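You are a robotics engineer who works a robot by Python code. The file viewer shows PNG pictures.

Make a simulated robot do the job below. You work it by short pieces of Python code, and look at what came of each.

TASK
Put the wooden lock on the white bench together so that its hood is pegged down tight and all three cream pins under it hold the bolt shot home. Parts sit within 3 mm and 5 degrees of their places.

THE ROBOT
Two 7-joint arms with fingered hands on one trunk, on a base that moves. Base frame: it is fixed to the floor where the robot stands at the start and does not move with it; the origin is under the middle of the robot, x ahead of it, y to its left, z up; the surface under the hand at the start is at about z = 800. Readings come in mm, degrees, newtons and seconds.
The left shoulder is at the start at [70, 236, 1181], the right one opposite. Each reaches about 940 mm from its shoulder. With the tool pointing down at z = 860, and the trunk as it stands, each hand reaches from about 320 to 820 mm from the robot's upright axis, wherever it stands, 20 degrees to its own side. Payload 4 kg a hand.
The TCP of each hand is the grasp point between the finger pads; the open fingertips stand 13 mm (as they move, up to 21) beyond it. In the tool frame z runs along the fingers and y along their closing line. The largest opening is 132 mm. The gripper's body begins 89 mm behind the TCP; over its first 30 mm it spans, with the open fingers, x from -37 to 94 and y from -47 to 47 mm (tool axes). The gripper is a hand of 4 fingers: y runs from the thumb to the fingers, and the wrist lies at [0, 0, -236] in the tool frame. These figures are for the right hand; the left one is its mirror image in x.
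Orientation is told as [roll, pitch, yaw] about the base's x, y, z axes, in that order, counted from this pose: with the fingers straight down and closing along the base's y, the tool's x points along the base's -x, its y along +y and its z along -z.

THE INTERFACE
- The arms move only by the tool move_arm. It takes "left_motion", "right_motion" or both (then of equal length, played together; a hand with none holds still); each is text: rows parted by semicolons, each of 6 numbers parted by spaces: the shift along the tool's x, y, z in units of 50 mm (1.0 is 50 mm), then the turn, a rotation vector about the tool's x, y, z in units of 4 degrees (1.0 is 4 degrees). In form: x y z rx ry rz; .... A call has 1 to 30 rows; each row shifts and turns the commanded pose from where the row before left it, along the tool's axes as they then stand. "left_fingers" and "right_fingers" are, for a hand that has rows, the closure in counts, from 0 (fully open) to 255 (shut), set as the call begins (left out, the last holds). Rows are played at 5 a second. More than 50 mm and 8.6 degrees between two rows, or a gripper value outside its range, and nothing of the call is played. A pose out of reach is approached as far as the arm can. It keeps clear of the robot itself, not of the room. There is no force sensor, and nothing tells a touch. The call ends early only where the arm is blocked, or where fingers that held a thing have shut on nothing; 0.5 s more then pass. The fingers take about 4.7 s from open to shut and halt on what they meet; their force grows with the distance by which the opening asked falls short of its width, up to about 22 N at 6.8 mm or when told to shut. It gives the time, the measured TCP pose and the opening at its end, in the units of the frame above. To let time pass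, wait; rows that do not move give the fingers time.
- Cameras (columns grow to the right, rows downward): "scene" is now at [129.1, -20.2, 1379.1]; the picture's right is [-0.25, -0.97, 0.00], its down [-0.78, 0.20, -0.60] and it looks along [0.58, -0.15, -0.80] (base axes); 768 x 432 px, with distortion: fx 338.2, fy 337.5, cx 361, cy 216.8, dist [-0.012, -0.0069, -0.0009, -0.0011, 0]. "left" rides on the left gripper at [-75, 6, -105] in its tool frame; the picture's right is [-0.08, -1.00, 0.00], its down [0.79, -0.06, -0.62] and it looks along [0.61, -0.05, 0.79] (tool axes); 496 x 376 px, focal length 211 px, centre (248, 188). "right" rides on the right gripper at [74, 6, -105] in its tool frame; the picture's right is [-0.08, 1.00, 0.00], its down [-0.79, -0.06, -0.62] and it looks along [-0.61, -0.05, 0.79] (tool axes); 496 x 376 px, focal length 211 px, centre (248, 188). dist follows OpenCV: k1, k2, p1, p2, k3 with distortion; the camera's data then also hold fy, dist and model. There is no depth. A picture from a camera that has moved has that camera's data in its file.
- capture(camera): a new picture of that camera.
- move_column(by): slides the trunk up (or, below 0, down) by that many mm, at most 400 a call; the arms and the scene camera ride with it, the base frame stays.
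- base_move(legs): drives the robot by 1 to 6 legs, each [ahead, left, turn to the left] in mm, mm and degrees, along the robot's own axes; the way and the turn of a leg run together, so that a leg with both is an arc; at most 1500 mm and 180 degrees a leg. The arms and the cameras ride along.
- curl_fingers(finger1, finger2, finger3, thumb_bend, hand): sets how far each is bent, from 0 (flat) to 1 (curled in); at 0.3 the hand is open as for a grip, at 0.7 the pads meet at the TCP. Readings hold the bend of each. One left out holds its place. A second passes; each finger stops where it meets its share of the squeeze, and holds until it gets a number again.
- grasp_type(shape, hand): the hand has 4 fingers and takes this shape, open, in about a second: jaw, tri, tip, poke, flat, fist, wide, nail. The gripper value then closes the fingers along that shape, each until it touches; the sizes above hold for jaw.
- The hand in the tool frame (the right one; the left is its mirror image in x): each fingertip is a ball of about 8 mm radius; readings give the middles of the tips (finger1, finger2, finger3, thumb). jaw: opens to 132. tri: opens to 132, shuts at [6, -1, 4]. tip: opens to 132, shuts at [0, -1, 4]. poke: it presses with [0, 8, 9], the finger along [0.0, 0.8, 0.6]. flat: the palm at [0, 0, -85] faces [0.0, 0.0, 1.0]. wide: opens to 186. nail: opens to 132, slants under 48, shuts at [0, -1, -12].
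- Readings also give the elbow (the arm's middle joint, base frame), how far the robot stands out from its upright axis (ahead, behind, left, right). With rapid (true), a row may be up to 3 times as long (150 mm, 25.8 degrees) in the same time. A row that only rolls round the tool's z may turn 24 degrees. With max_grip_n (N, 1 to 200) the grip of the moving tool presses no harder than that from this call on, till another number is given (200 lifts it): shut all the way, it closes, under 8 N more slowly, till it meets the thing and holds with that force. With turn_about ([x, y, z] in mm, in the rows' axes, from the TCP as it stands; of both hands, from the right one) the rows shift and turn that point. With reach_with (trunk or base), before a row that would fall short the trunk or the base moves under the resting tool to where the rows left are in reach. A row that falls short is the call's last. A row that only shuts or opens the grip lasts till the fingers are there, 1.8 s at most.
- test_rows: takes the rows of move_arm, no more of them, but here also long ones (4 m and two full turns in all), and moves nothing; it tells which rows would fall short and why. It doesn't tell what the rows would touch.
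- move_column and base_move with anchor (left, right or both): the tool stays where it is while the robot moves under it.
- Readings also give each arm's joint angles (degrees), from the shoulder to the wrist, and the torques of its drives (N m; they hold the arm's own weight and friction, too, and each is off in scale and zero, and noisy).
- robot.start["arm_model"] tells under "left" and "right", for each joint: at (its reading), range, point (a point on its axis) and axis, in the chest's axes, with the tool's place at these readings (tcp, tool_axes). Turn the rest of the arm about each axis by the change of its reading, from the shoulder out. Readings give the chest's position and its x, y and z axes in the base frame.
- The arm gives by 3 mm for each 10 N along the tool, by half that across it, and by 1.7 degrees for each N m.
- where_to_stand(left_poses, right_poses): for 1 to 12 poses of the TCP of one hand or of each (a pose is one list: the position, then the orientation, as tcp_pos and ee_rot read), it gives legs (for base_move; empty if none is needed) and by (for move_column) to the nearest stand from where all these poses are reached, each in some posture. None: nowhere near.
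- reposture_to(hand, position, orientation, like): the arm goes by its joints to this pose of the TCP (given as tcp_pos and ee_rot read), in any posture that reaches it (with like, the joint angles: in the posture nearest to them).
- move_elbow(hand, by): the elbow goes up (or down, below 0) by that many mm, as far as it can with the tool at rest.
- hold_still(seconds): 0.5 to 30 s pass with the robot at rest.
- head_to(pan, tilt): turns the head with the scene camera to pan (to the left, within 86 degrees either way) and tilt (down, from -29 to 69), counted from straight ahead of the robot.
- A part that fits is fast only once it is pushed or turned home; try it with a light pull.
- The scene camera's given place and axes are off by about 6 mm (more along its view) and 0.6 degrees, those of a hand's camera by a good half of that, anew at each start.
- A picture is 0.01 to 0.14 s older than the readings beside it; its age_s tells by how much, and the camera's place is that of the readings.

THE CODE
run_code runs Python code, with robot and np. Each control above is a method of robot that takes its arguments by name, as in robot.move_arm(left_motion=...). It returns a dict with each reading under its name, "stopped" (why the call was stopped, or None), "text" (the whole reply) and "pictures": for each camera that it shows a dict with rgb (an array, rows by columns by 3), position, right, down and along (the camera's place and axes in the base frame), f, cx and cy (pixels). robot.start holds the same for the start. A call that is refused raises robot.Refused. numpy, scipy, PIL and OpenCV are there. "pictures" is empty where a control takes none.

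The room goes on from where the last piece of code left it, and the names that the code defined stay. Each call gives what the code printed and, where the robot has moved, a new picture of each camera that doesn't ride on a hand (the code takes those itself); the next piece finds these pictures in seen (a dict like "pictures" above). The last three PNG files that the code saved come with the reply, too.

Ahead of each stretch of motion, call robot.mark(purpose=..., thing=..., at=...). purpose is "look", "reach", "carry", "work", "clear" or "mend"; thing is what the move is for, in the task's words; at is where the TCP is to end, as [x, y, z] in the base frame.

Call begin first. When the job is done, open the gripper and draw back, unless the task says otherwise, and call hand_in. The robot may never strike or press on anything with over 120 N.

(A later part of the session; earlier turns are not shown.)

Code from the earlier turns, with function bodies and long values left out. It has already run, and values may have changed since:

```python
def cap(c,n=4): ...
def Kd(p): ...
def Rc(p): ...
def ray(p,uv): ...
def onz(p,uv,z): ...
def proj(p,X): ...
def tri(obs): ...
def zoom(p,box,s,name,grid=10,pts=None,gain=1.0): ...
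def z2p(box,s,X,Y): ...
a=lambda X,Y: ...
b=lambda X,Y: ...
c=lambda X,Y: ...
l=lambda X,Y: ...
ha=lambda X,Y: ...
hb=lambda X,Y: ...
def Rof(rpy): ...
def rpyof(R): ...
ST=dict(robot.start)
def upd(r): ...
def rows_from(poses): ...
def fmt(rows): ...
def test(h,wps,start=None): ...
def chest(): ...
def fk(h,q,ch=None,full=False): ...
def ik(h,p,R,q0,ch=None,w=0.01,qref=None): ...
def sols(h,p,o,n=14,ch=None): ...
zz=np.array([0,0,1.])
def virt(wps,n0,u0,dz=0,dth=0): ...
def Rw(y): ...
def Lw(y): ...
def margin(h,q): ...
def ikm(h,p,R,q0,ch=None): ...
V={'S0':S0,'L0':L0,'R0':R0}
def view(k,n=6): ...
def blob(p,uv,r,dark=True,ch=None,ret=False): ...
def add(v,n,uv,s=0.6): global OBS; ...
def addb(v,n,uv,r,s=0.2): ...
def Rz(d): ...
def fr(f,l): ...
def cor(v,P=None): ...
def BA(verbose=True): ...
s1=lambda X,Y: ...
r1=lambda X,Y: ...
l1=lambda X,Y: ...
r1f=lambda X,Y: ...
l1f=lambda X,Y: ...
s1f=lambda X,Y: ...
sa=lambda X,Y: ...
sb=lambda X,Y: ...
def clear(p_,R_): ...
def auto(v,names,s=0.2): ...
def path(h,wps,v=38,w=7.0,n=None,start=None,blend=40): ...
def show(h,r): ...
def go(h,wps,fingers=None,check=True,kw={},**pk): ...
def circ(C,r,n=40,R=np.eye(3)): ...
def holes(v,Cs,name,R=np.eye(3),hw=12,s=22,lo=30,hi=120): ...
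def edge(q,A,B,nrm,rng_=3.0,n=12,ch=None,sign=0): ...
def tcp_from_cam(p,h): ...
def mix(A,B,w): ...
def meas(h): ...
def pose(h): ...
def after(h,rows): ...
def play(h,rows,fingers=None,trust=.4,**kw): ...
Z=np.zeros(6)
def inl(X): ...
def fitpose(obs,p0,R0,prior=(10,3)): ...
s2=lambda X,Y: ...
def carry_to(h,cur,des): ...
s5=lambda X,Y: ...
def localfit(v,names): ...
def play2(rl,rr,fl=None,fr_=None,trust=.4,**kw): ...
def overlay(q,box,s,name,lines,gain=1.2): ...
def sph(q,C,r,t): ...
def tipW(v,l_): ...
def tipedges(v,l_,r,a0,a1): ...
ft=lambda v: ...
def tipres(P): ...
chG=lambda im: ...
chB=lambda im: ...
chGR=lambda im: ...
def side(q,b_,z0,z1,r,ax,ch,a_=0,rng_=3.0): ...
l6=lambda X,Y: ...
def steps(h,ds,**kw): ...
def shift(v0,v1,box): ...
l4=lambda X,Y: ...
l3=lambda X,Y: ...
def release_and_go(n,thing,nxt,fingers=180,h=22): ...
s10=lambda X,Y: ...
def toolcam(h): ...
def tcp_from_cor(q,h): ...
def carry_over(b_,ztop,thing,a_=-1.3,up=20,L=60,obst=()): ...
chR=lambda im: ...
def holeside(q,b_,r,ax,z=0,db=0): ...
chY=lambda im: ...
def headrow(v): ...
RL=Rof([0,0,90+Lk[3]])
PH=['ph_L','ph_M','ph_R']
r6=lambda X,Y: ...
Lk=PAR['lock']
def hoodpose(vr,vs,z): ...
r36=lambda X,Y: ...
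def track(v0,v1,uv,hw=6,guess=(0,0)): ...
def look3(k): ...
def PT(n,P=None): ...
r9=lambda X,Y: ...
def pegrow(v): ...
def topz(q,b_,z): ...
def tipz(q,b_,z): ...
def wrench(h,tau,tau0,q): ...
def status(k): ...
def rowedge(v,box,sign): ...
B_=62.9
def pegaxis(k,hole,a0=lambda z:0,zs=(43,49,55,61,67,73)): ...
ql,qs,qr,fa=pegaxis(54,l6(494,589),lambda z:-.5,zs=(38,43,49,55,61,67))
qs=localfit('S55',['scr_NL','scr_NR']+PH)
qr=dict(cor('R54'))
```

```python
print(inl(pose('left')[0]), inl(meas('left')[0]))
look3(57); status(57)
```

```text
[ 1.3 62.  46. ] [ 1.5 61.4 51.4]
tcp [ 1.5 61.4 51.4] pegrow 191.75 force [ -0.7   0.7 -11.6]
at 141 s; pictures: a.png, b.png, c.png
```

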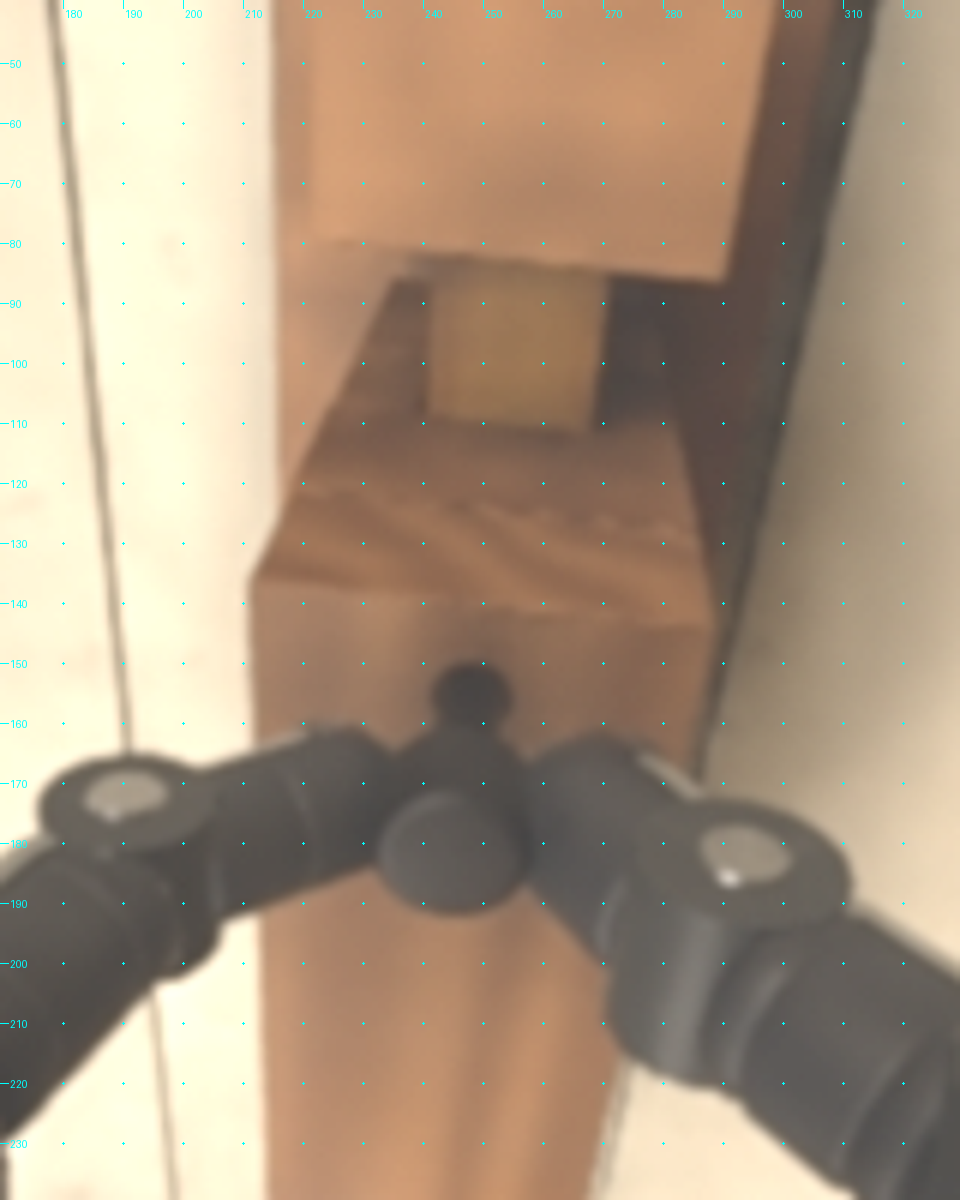

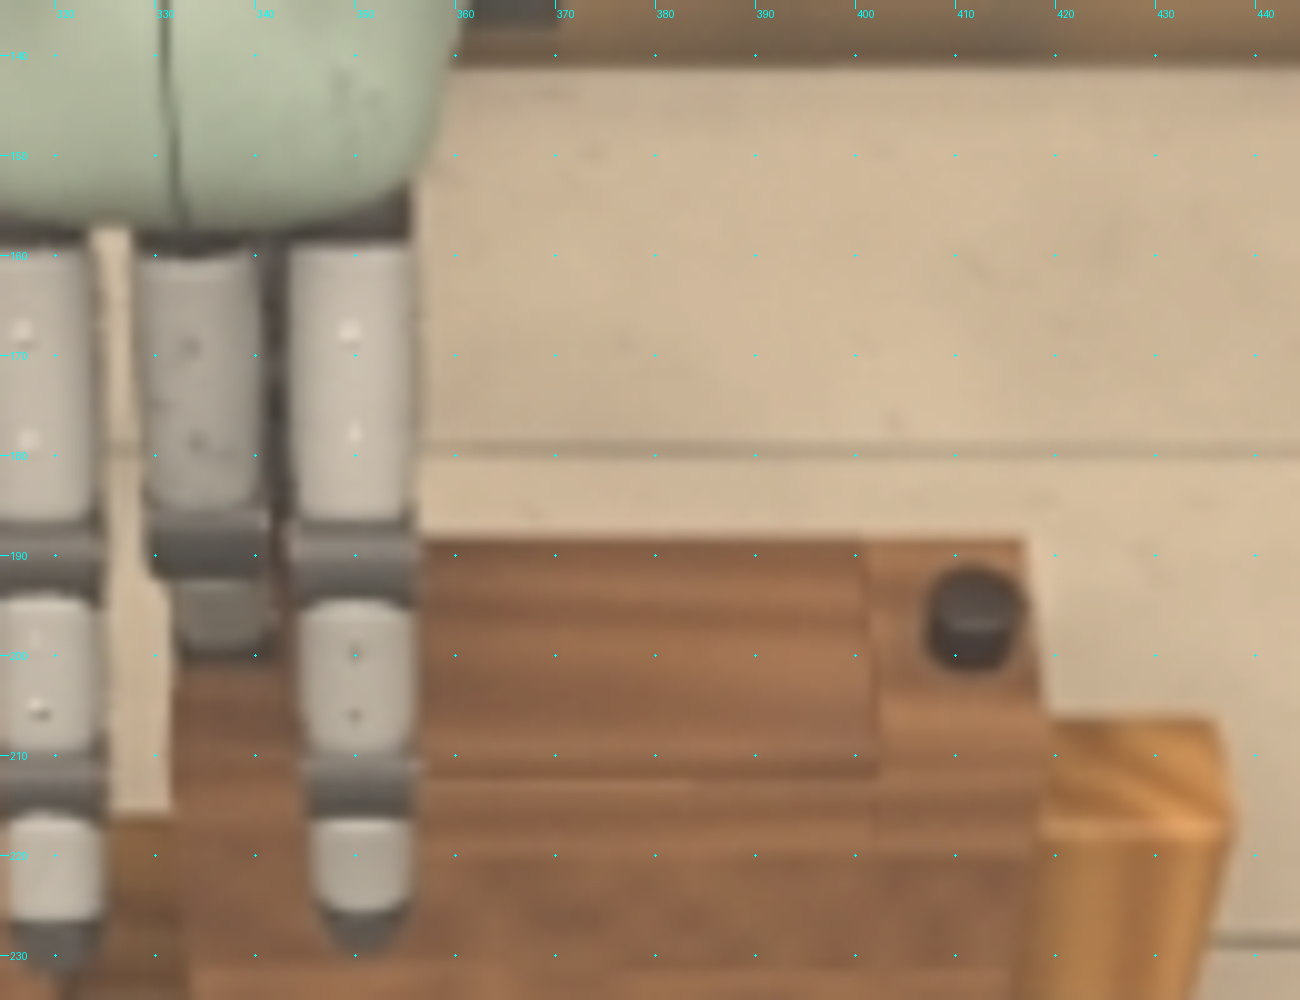

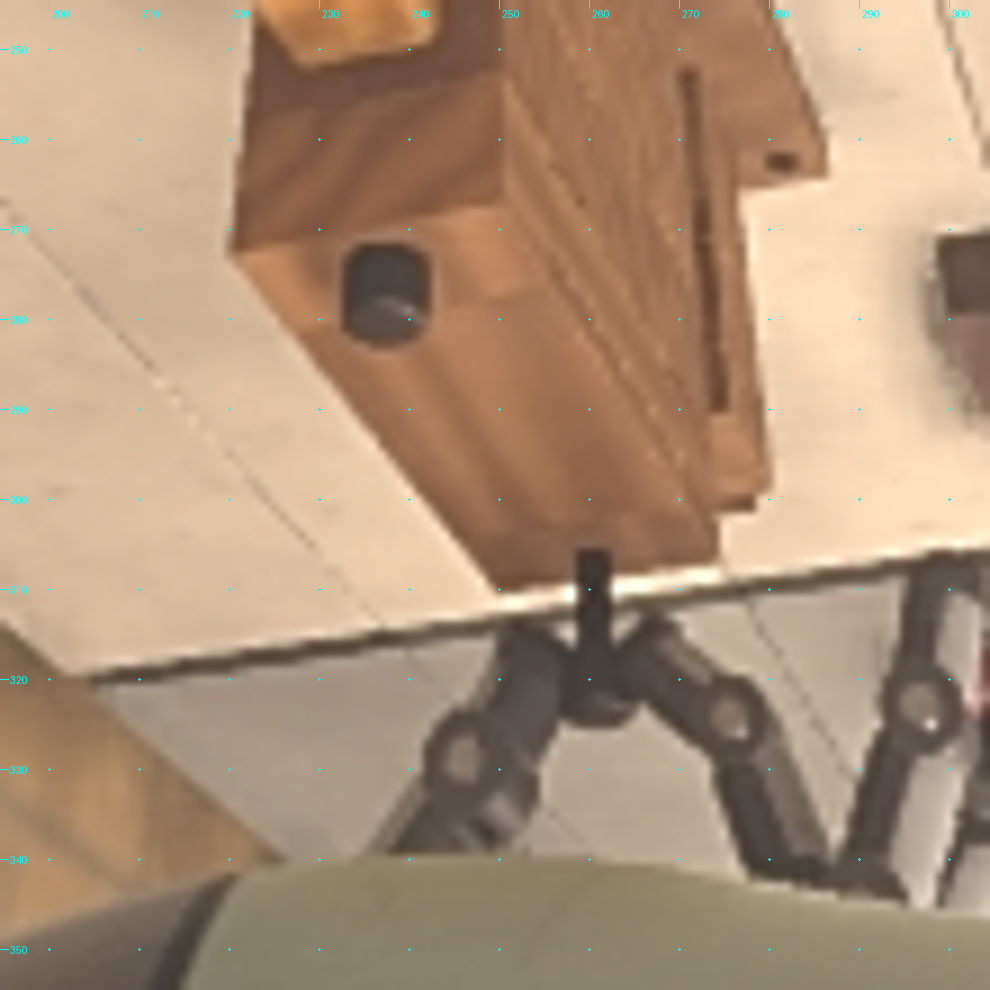

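```python
robot.mark(purpose='work',thing='second peg',at=[float(x) for x in fr(Lk,[1.3,62,42])])
steps('left',[(0,0,-1.3),(0,0,-2.6),(0,0,-4)],trust=0)
look3(58); status(58);print(inl(pose('left')[0]))
```

```text
t 142.1 stopped None left [581.9, -61.0, 983.0] [3.6, 0.1, 106.8] gap 13.8 tips [[-23.6, 87.1, 0.3], [-0.3, 13.5, 4.1], [22.9, 77.9, 3.7], [0.7, -12.9, 3.2]] 
   q [124.7, 10.7, -120.0, 92.6, -66.3, 36.3, -10.6] tau [16.98, 0.19, 3.83, -2.61, 0.17, -0.2, 0.1] chest [93.6, -258.1, 1180.0]
   aim [581.7 -61.2 977.3] meas-aim [0.7 0.  5.1] [-0.2  0.   0.1]
tcp [ 2.  61.8 47.1] pegrow 191.65 force [ 0.3 -0.1 -9.4]
[ 1.3 62.  42. ]
at 142 s; pictures: scene, a.png, b.png, c.png
```

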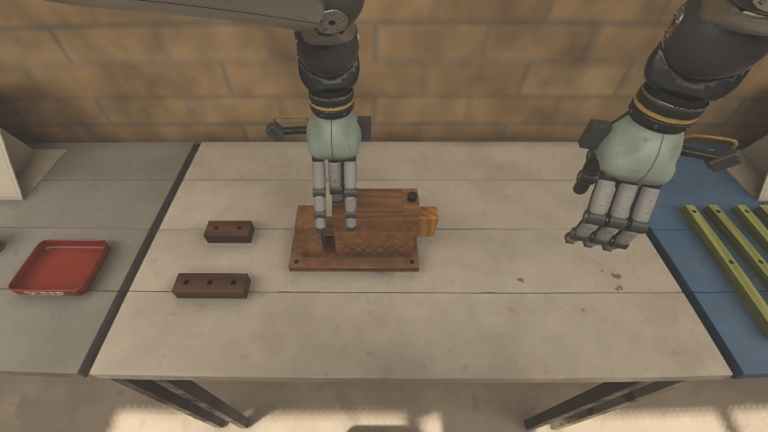

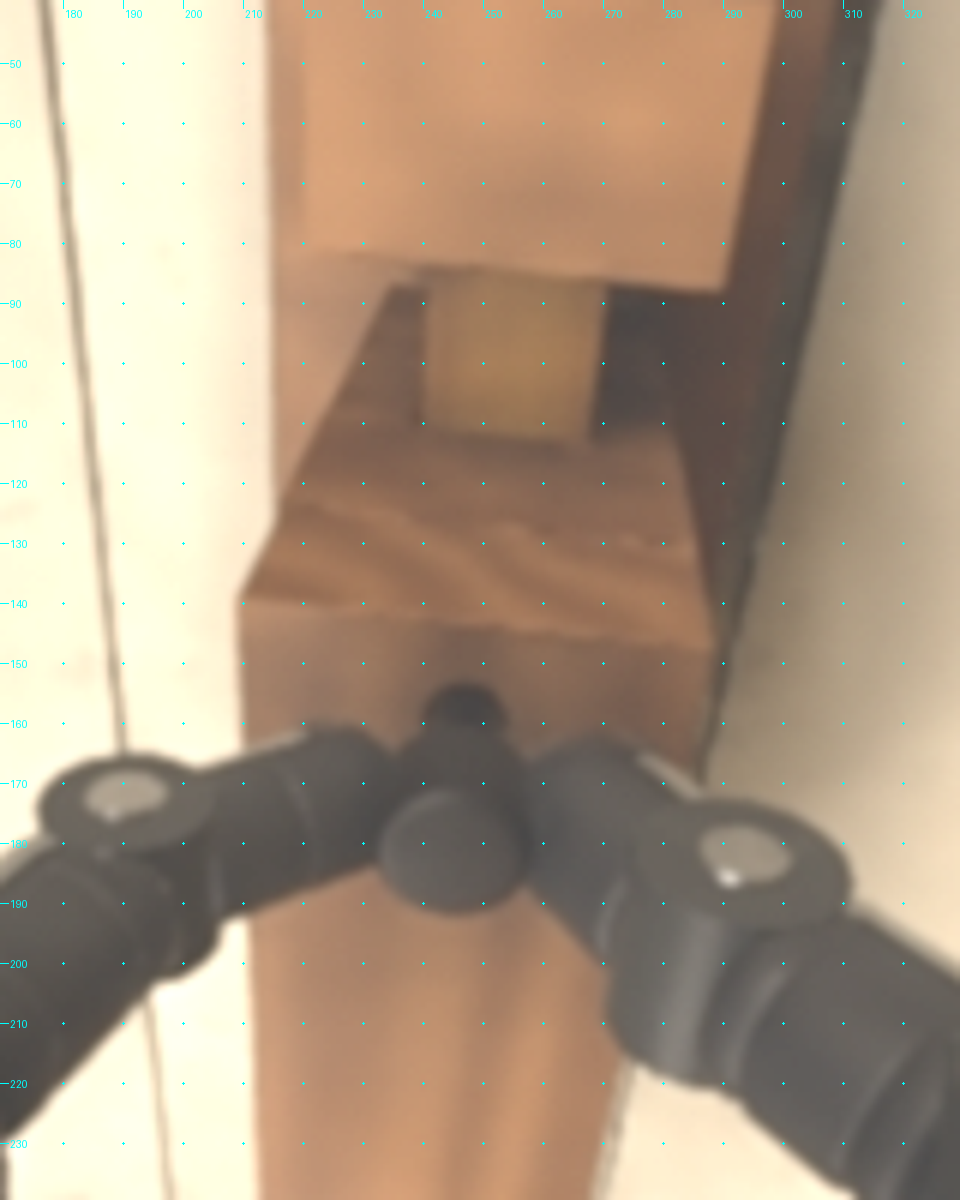

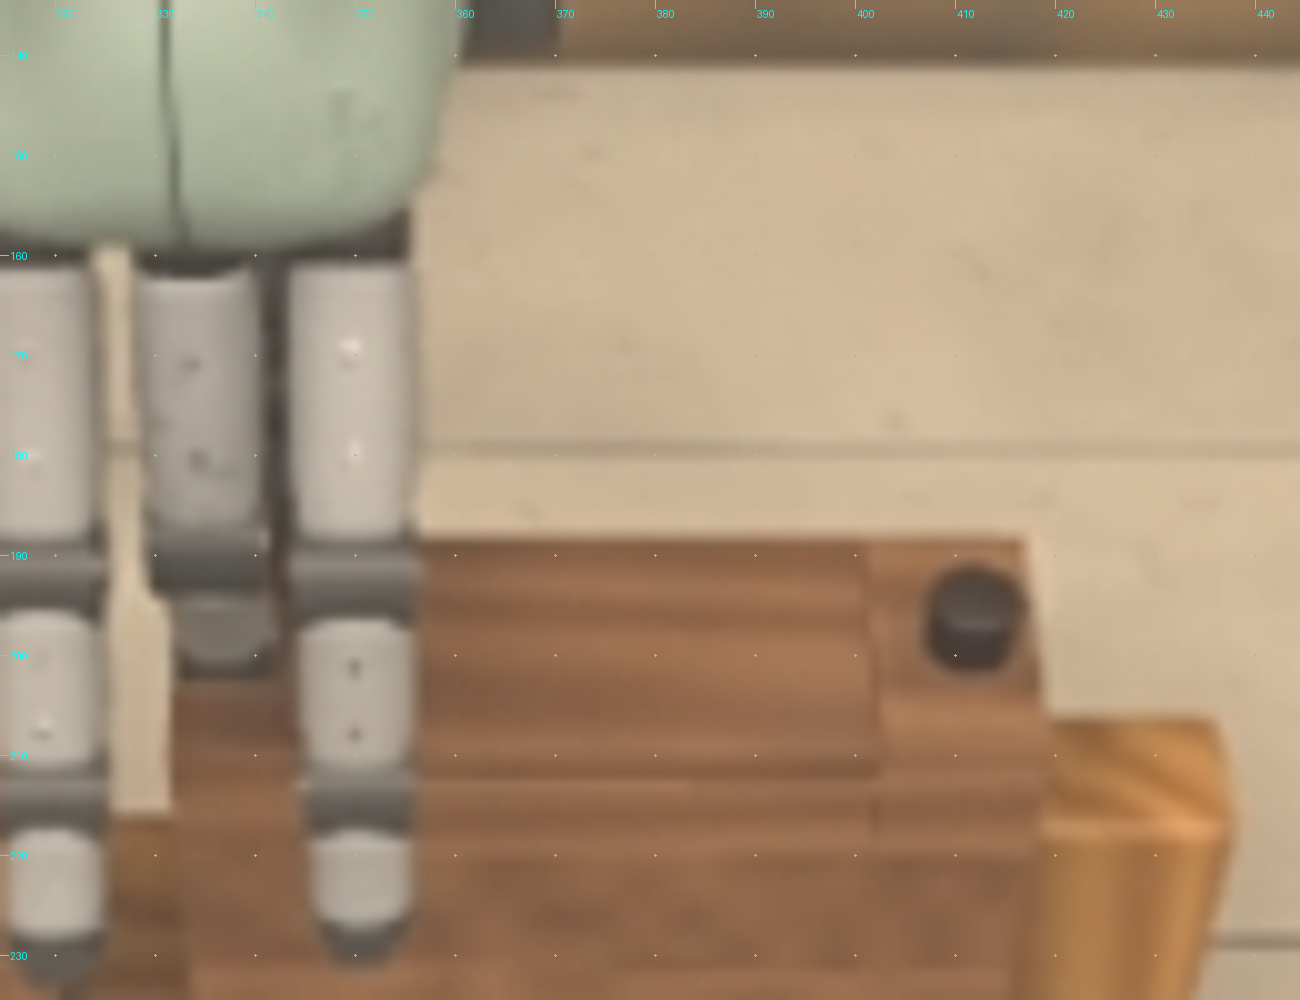

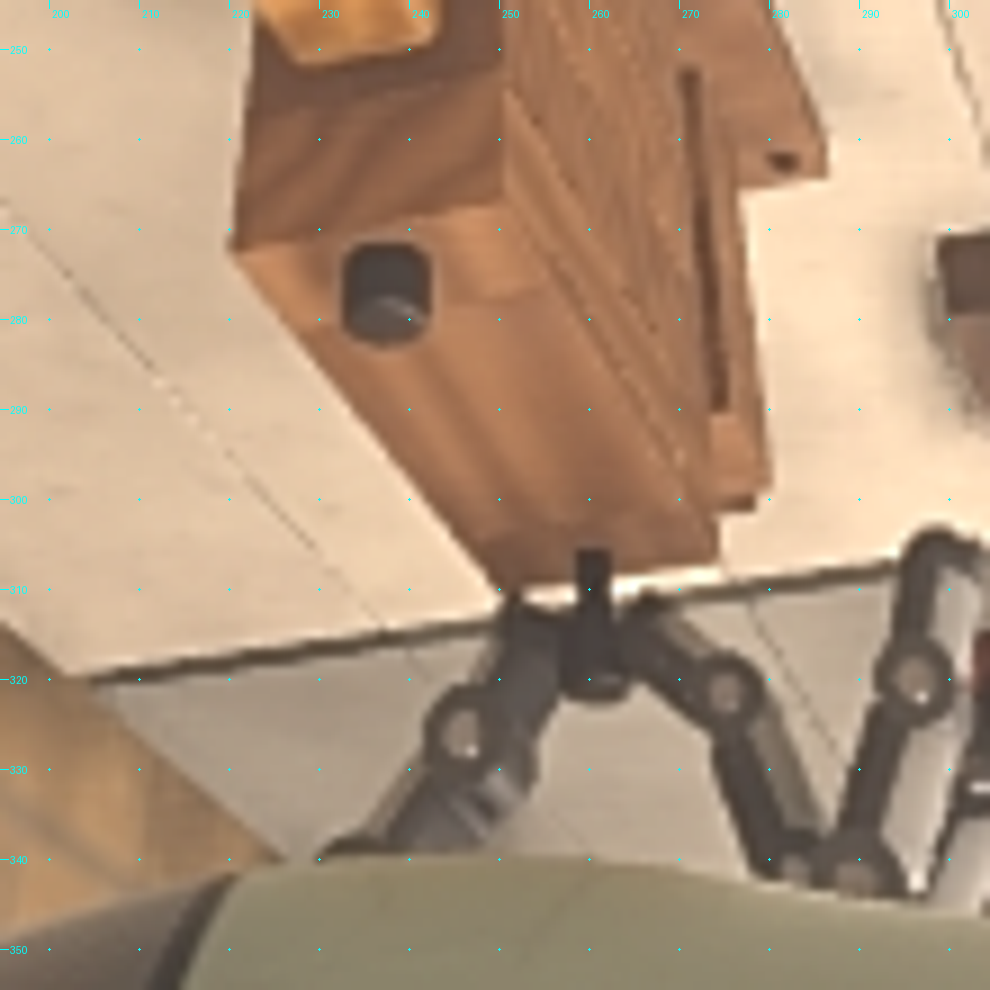

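```python
steps('left',[(0,0,-1.7),(0,0,-3.4),(0,0,-5)],trust=0)
look3(59); q,m=status(59);print(inl(pose('left')[0]))
```

```text
t 143.0 stopped None left [582.8, -60.4, 976.8] [3.6, 0.1, 106.8] gap 13.8 tips [[-23.6, 87.1, 0.3], [-0.3, 13.5, 4.1], [22.9, 77.9, 3.7], [0.7, -12.9, 3.2]] 
   q [124.1, 10.7, -120.1, 92.6, -66.0, 35.7, -10.5] tau [17.12, 0.32, 3.79, -2.77, 0.26, -0.3, 0.03] chest [93.5, -258.1, 1180.0]
   aim [581.7 -61.2 972.3] meas-aim [0.9 0.3 4.3] [-0.1  0.   0.1]
tcp [ 2.2 62.  41.3] pegrow 191.63 force [ 0.8 -0.4 -9.5]
[ 1.3 62.  37. ]
at 143 s; pictures: scene, a.png, b.png, c.png
```

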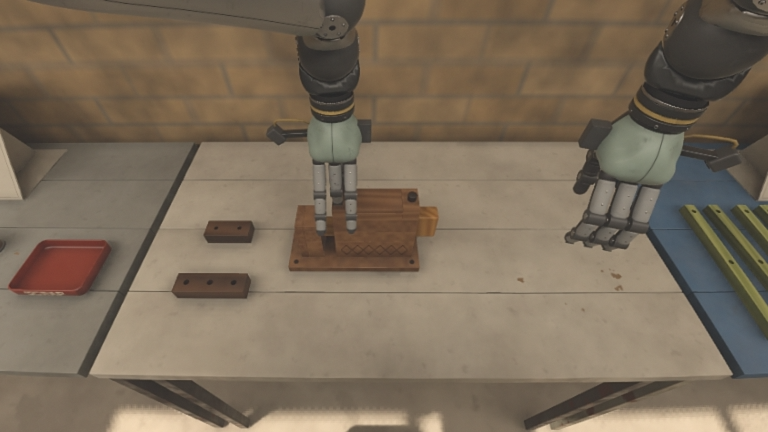

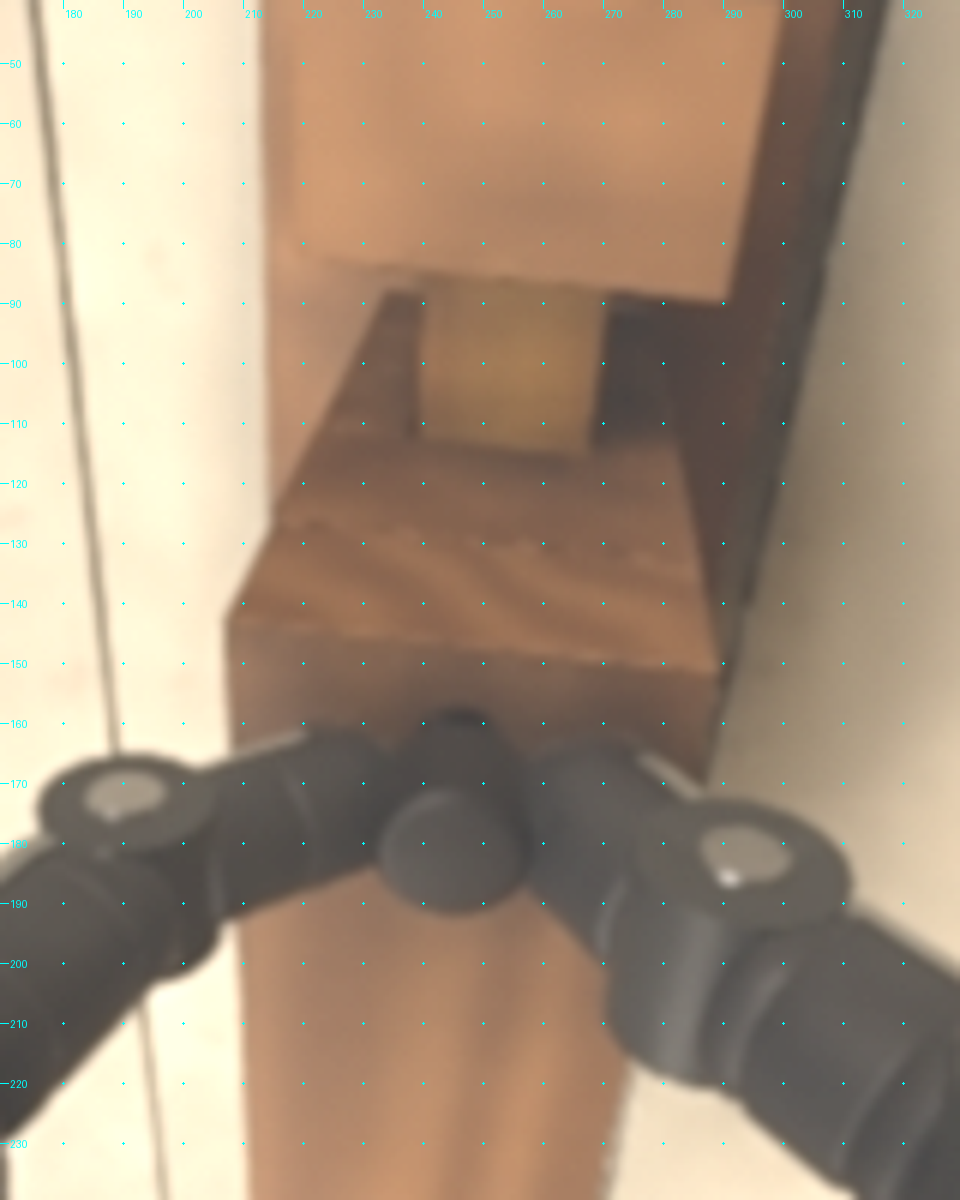

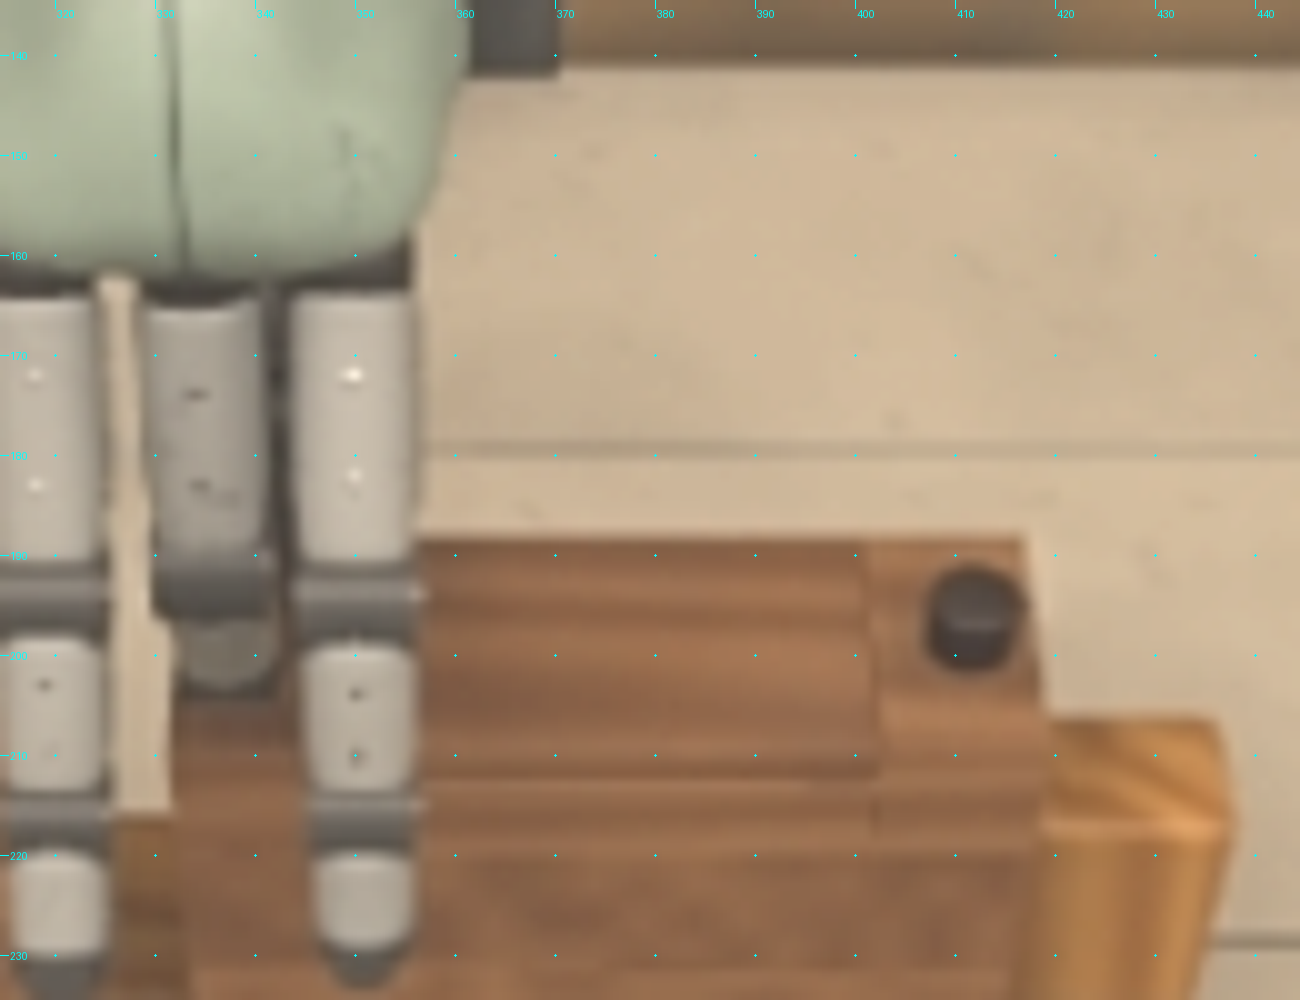

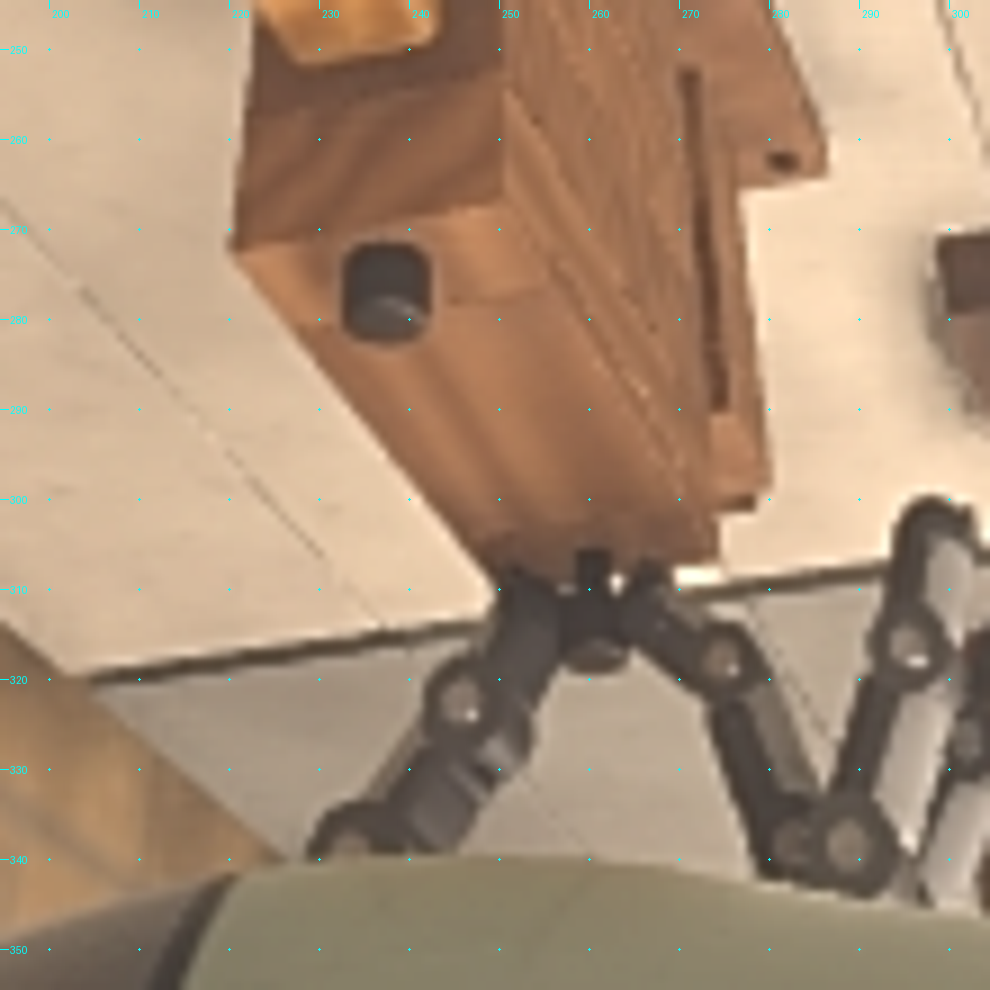

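```python
print('top',topz(q,62.9,45),topz(q,-62.9,38))
tgt=fr(Lk,[-26.6,62.3,62.5])
robot.mark(purpose='reach',thing='head of the second peg',at=[float(x) for x in tgt])
p,R=pose('left')
p1=p+2.1*zz;p2=p+4.2*zz
rows=list(rows_from([(p,R),(p1,R),(p2,R)]))+[Z]*3
rows+=list(path('left',[(fr(Lk,[1.3,62.1,63.5]),RL),(tgt,RL)],v=14,start=(p2,R),blend=5))
print(len(rows)); print(robot.test_rows(left_motion=fmt(rows))['text'][:200])
play('left',rows,fingers=184,trust=.2)
look3(60); 
q=dict(cor('R42'));q['rgb']=V['R60']['rgb']
m=meas('left'); print(inl(m[0]),inl(pose('left')[0]),'top',topz(q,62.9,45))
print([k for k in ST if 'left' in k])
```

```text
top 46.74 37.9
12
every row is in reach
left fingertips at the last pose, as now bent (base frame): [[465.0, -72.0, 998.0], [541.0, -73.0, 994.0], [487.0, -113.0, 994.0], [567.0, -65.0, 995.0]]
t 145.9 stopped None left [554.4, -66.7, 998.2] [-0.2, -0.1, 106.9] gap 36.0 tips [[-23.1, 100.4, -10.7], [0.1, 25.0, 5.3], [22.9, 102.7, -11.8], [-0.1, -28.5, 3.0]] 
   q [128.1, 14.2, -116.8, 102.7, -65.9, 32.0, -3.6] tau [20.05, 0.7, 6.19, -4.17, 0.0, 0.06, 0.0] chest [93.7, -256.0, 1181.8]
   aim [555.  -68.9 997.8] meas-aim [-0.1  1.1  0.1] [-0.2 -0.1  0.1]
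[-26.4  63.4  62.6] [-26.6  62.5  62.5] top 40.17
['left_tcp_pos', 'left_ee_rot', 'left_finger_gap', 'left_shape', 'left_bend', 'left_fingertips', 'left_joint angles', 'left_joint torques', 'left_elbow', 'trunk travel left (down, up)', "left joints allow a turn about the tool's z of"]
at 146 s; pictures: scene, a.png, b.png, c.png
```

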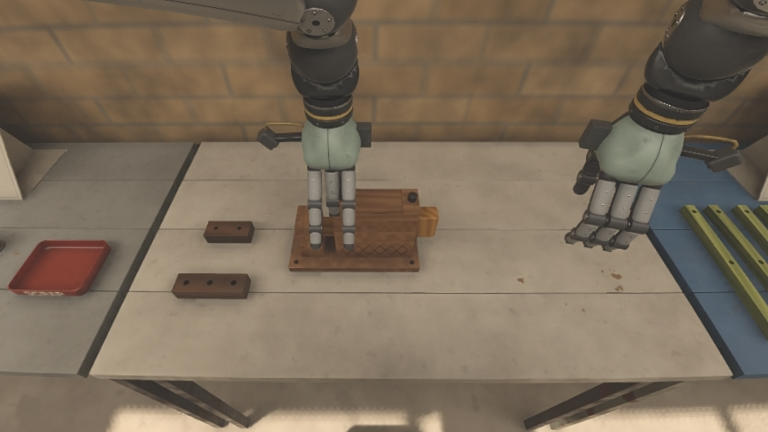

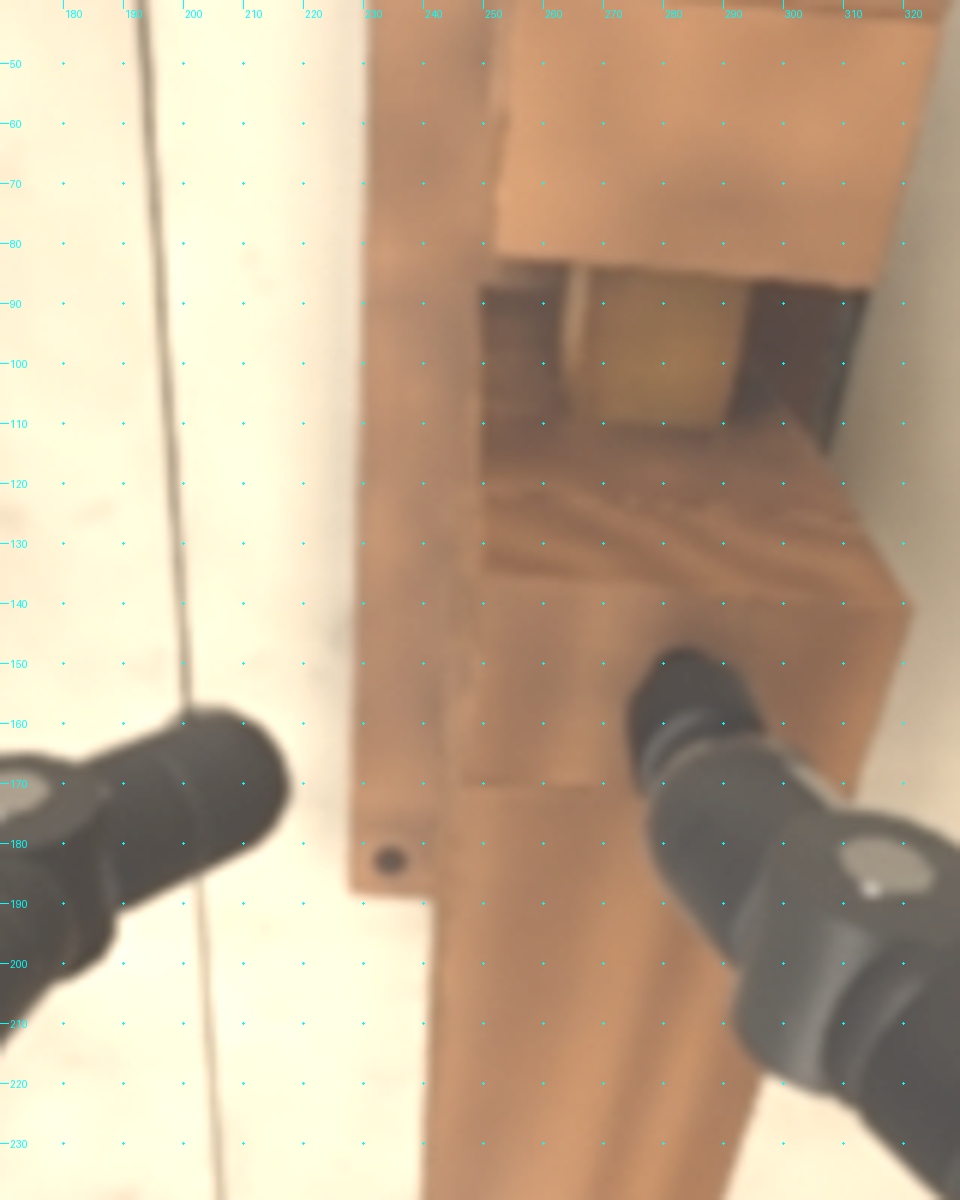

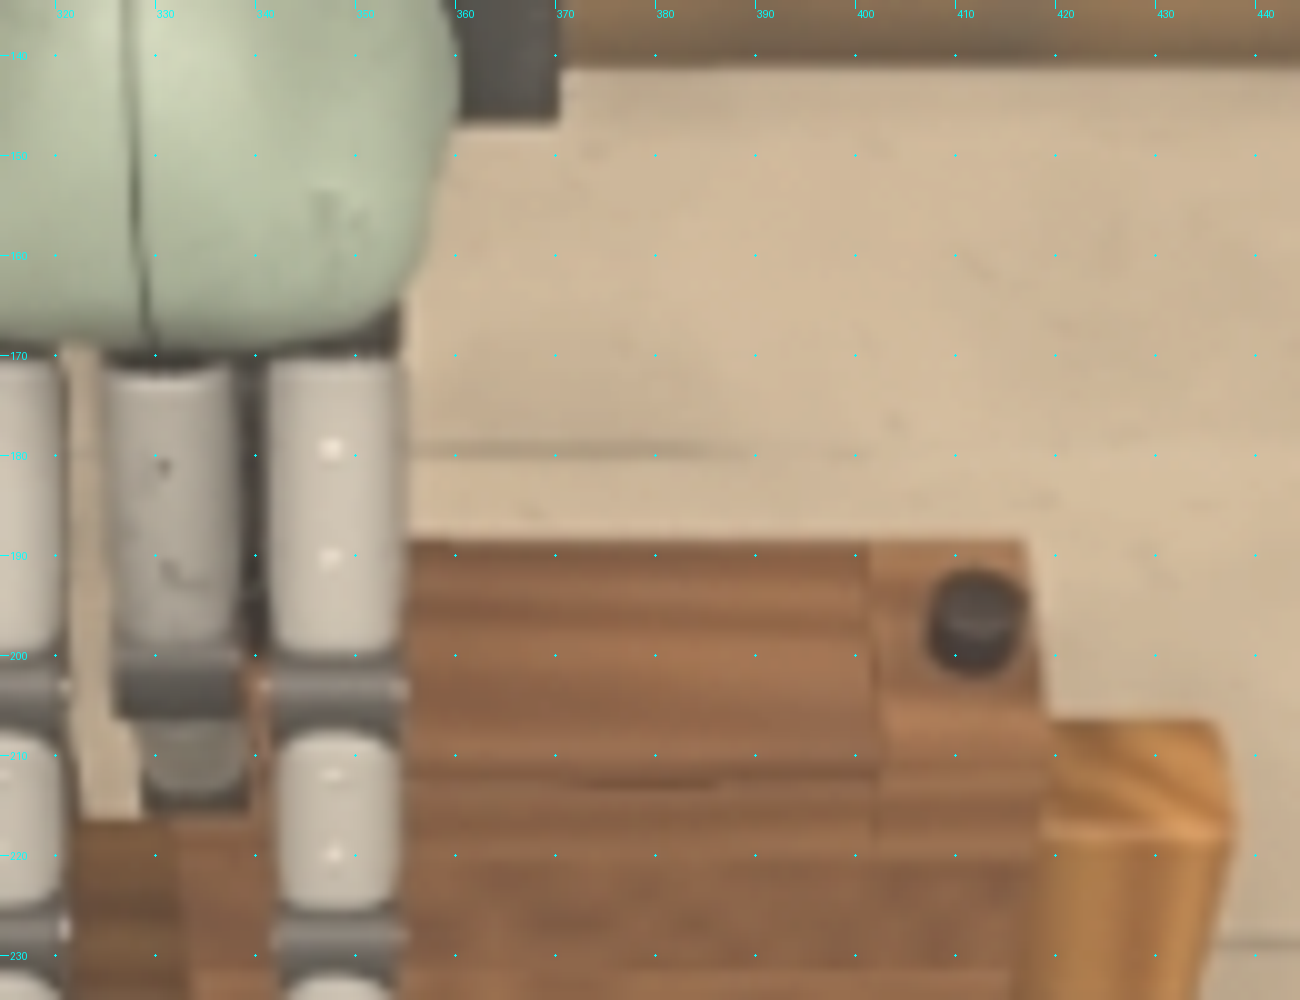

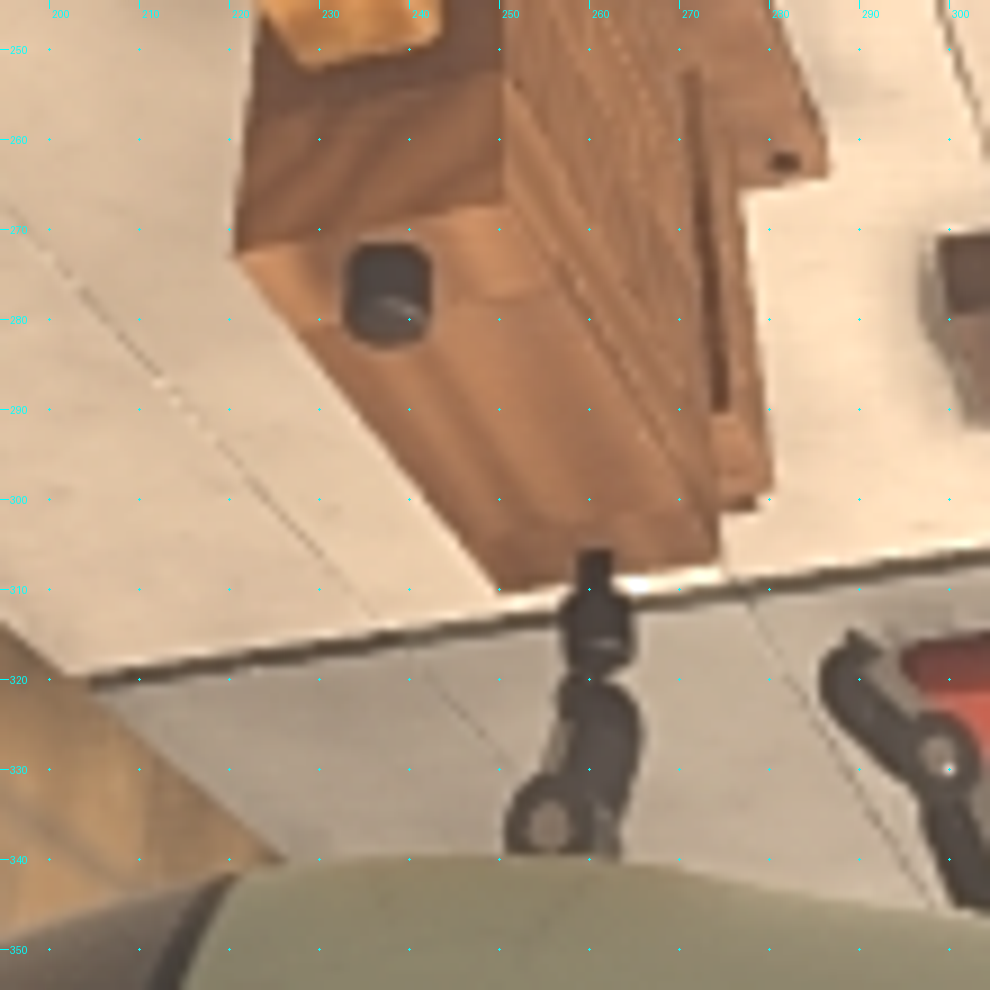

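```python
robot.mark(purpose='work',thing='second peg',at=[float(x) for x in fr(Lk,[-28.2,62.4,52])])
tau0=np.array(ST['left_joint torques'])
steps('left',[(-1.6,-.4,-1.2),(-1.9,-.4,-4),(-1.9,-.4,-7),(-1.9,-.4,-10),(-1.9,-.4,-13),(-2,-.4,-16),(-2.2,-.4,-18.5),(-2.5,-.4,-20.5)],trust=0)
look3(61); 
q=dict(cor('R42'));q['rgb']=V['R61']['rgb']
print(inl(meas('left')[0]),inl(pose('left')[0]),wrench('left',ST['left_joint torques'],tau0,ST['left_joint angles']))
```

```text
t 147.6 stopped None left [553.1, -68.9, 987.3] [-1.6, -0.1, 107.0] gap 36.1 tips [[-23.1, 100.4, -10.7], [0.1, 25.0, 5.3], [22.9, 102.7, -11.8], [0.0, -27.3, 3.1]] 
   q [126.9, 14.3, -116.7, 104.0, -65.2, 29.1, -2.1] tau [9.02, -1.33, 2.44, 0.19, 1.16, 0.62, 0.02] chest [92.0, -256.8, 1182.0]
   aim [552.6 -69.8 977.3] meas-aim [ 1.1  0.4 10.1] [-1.6 -0.   0.2]
[-27.9  62.2  52.1] [-29.1  62.1  42. ] [ -1.6  -4.2 -22.7]
at 148 s; pictures: scene, a.png, b.png, c.png
```

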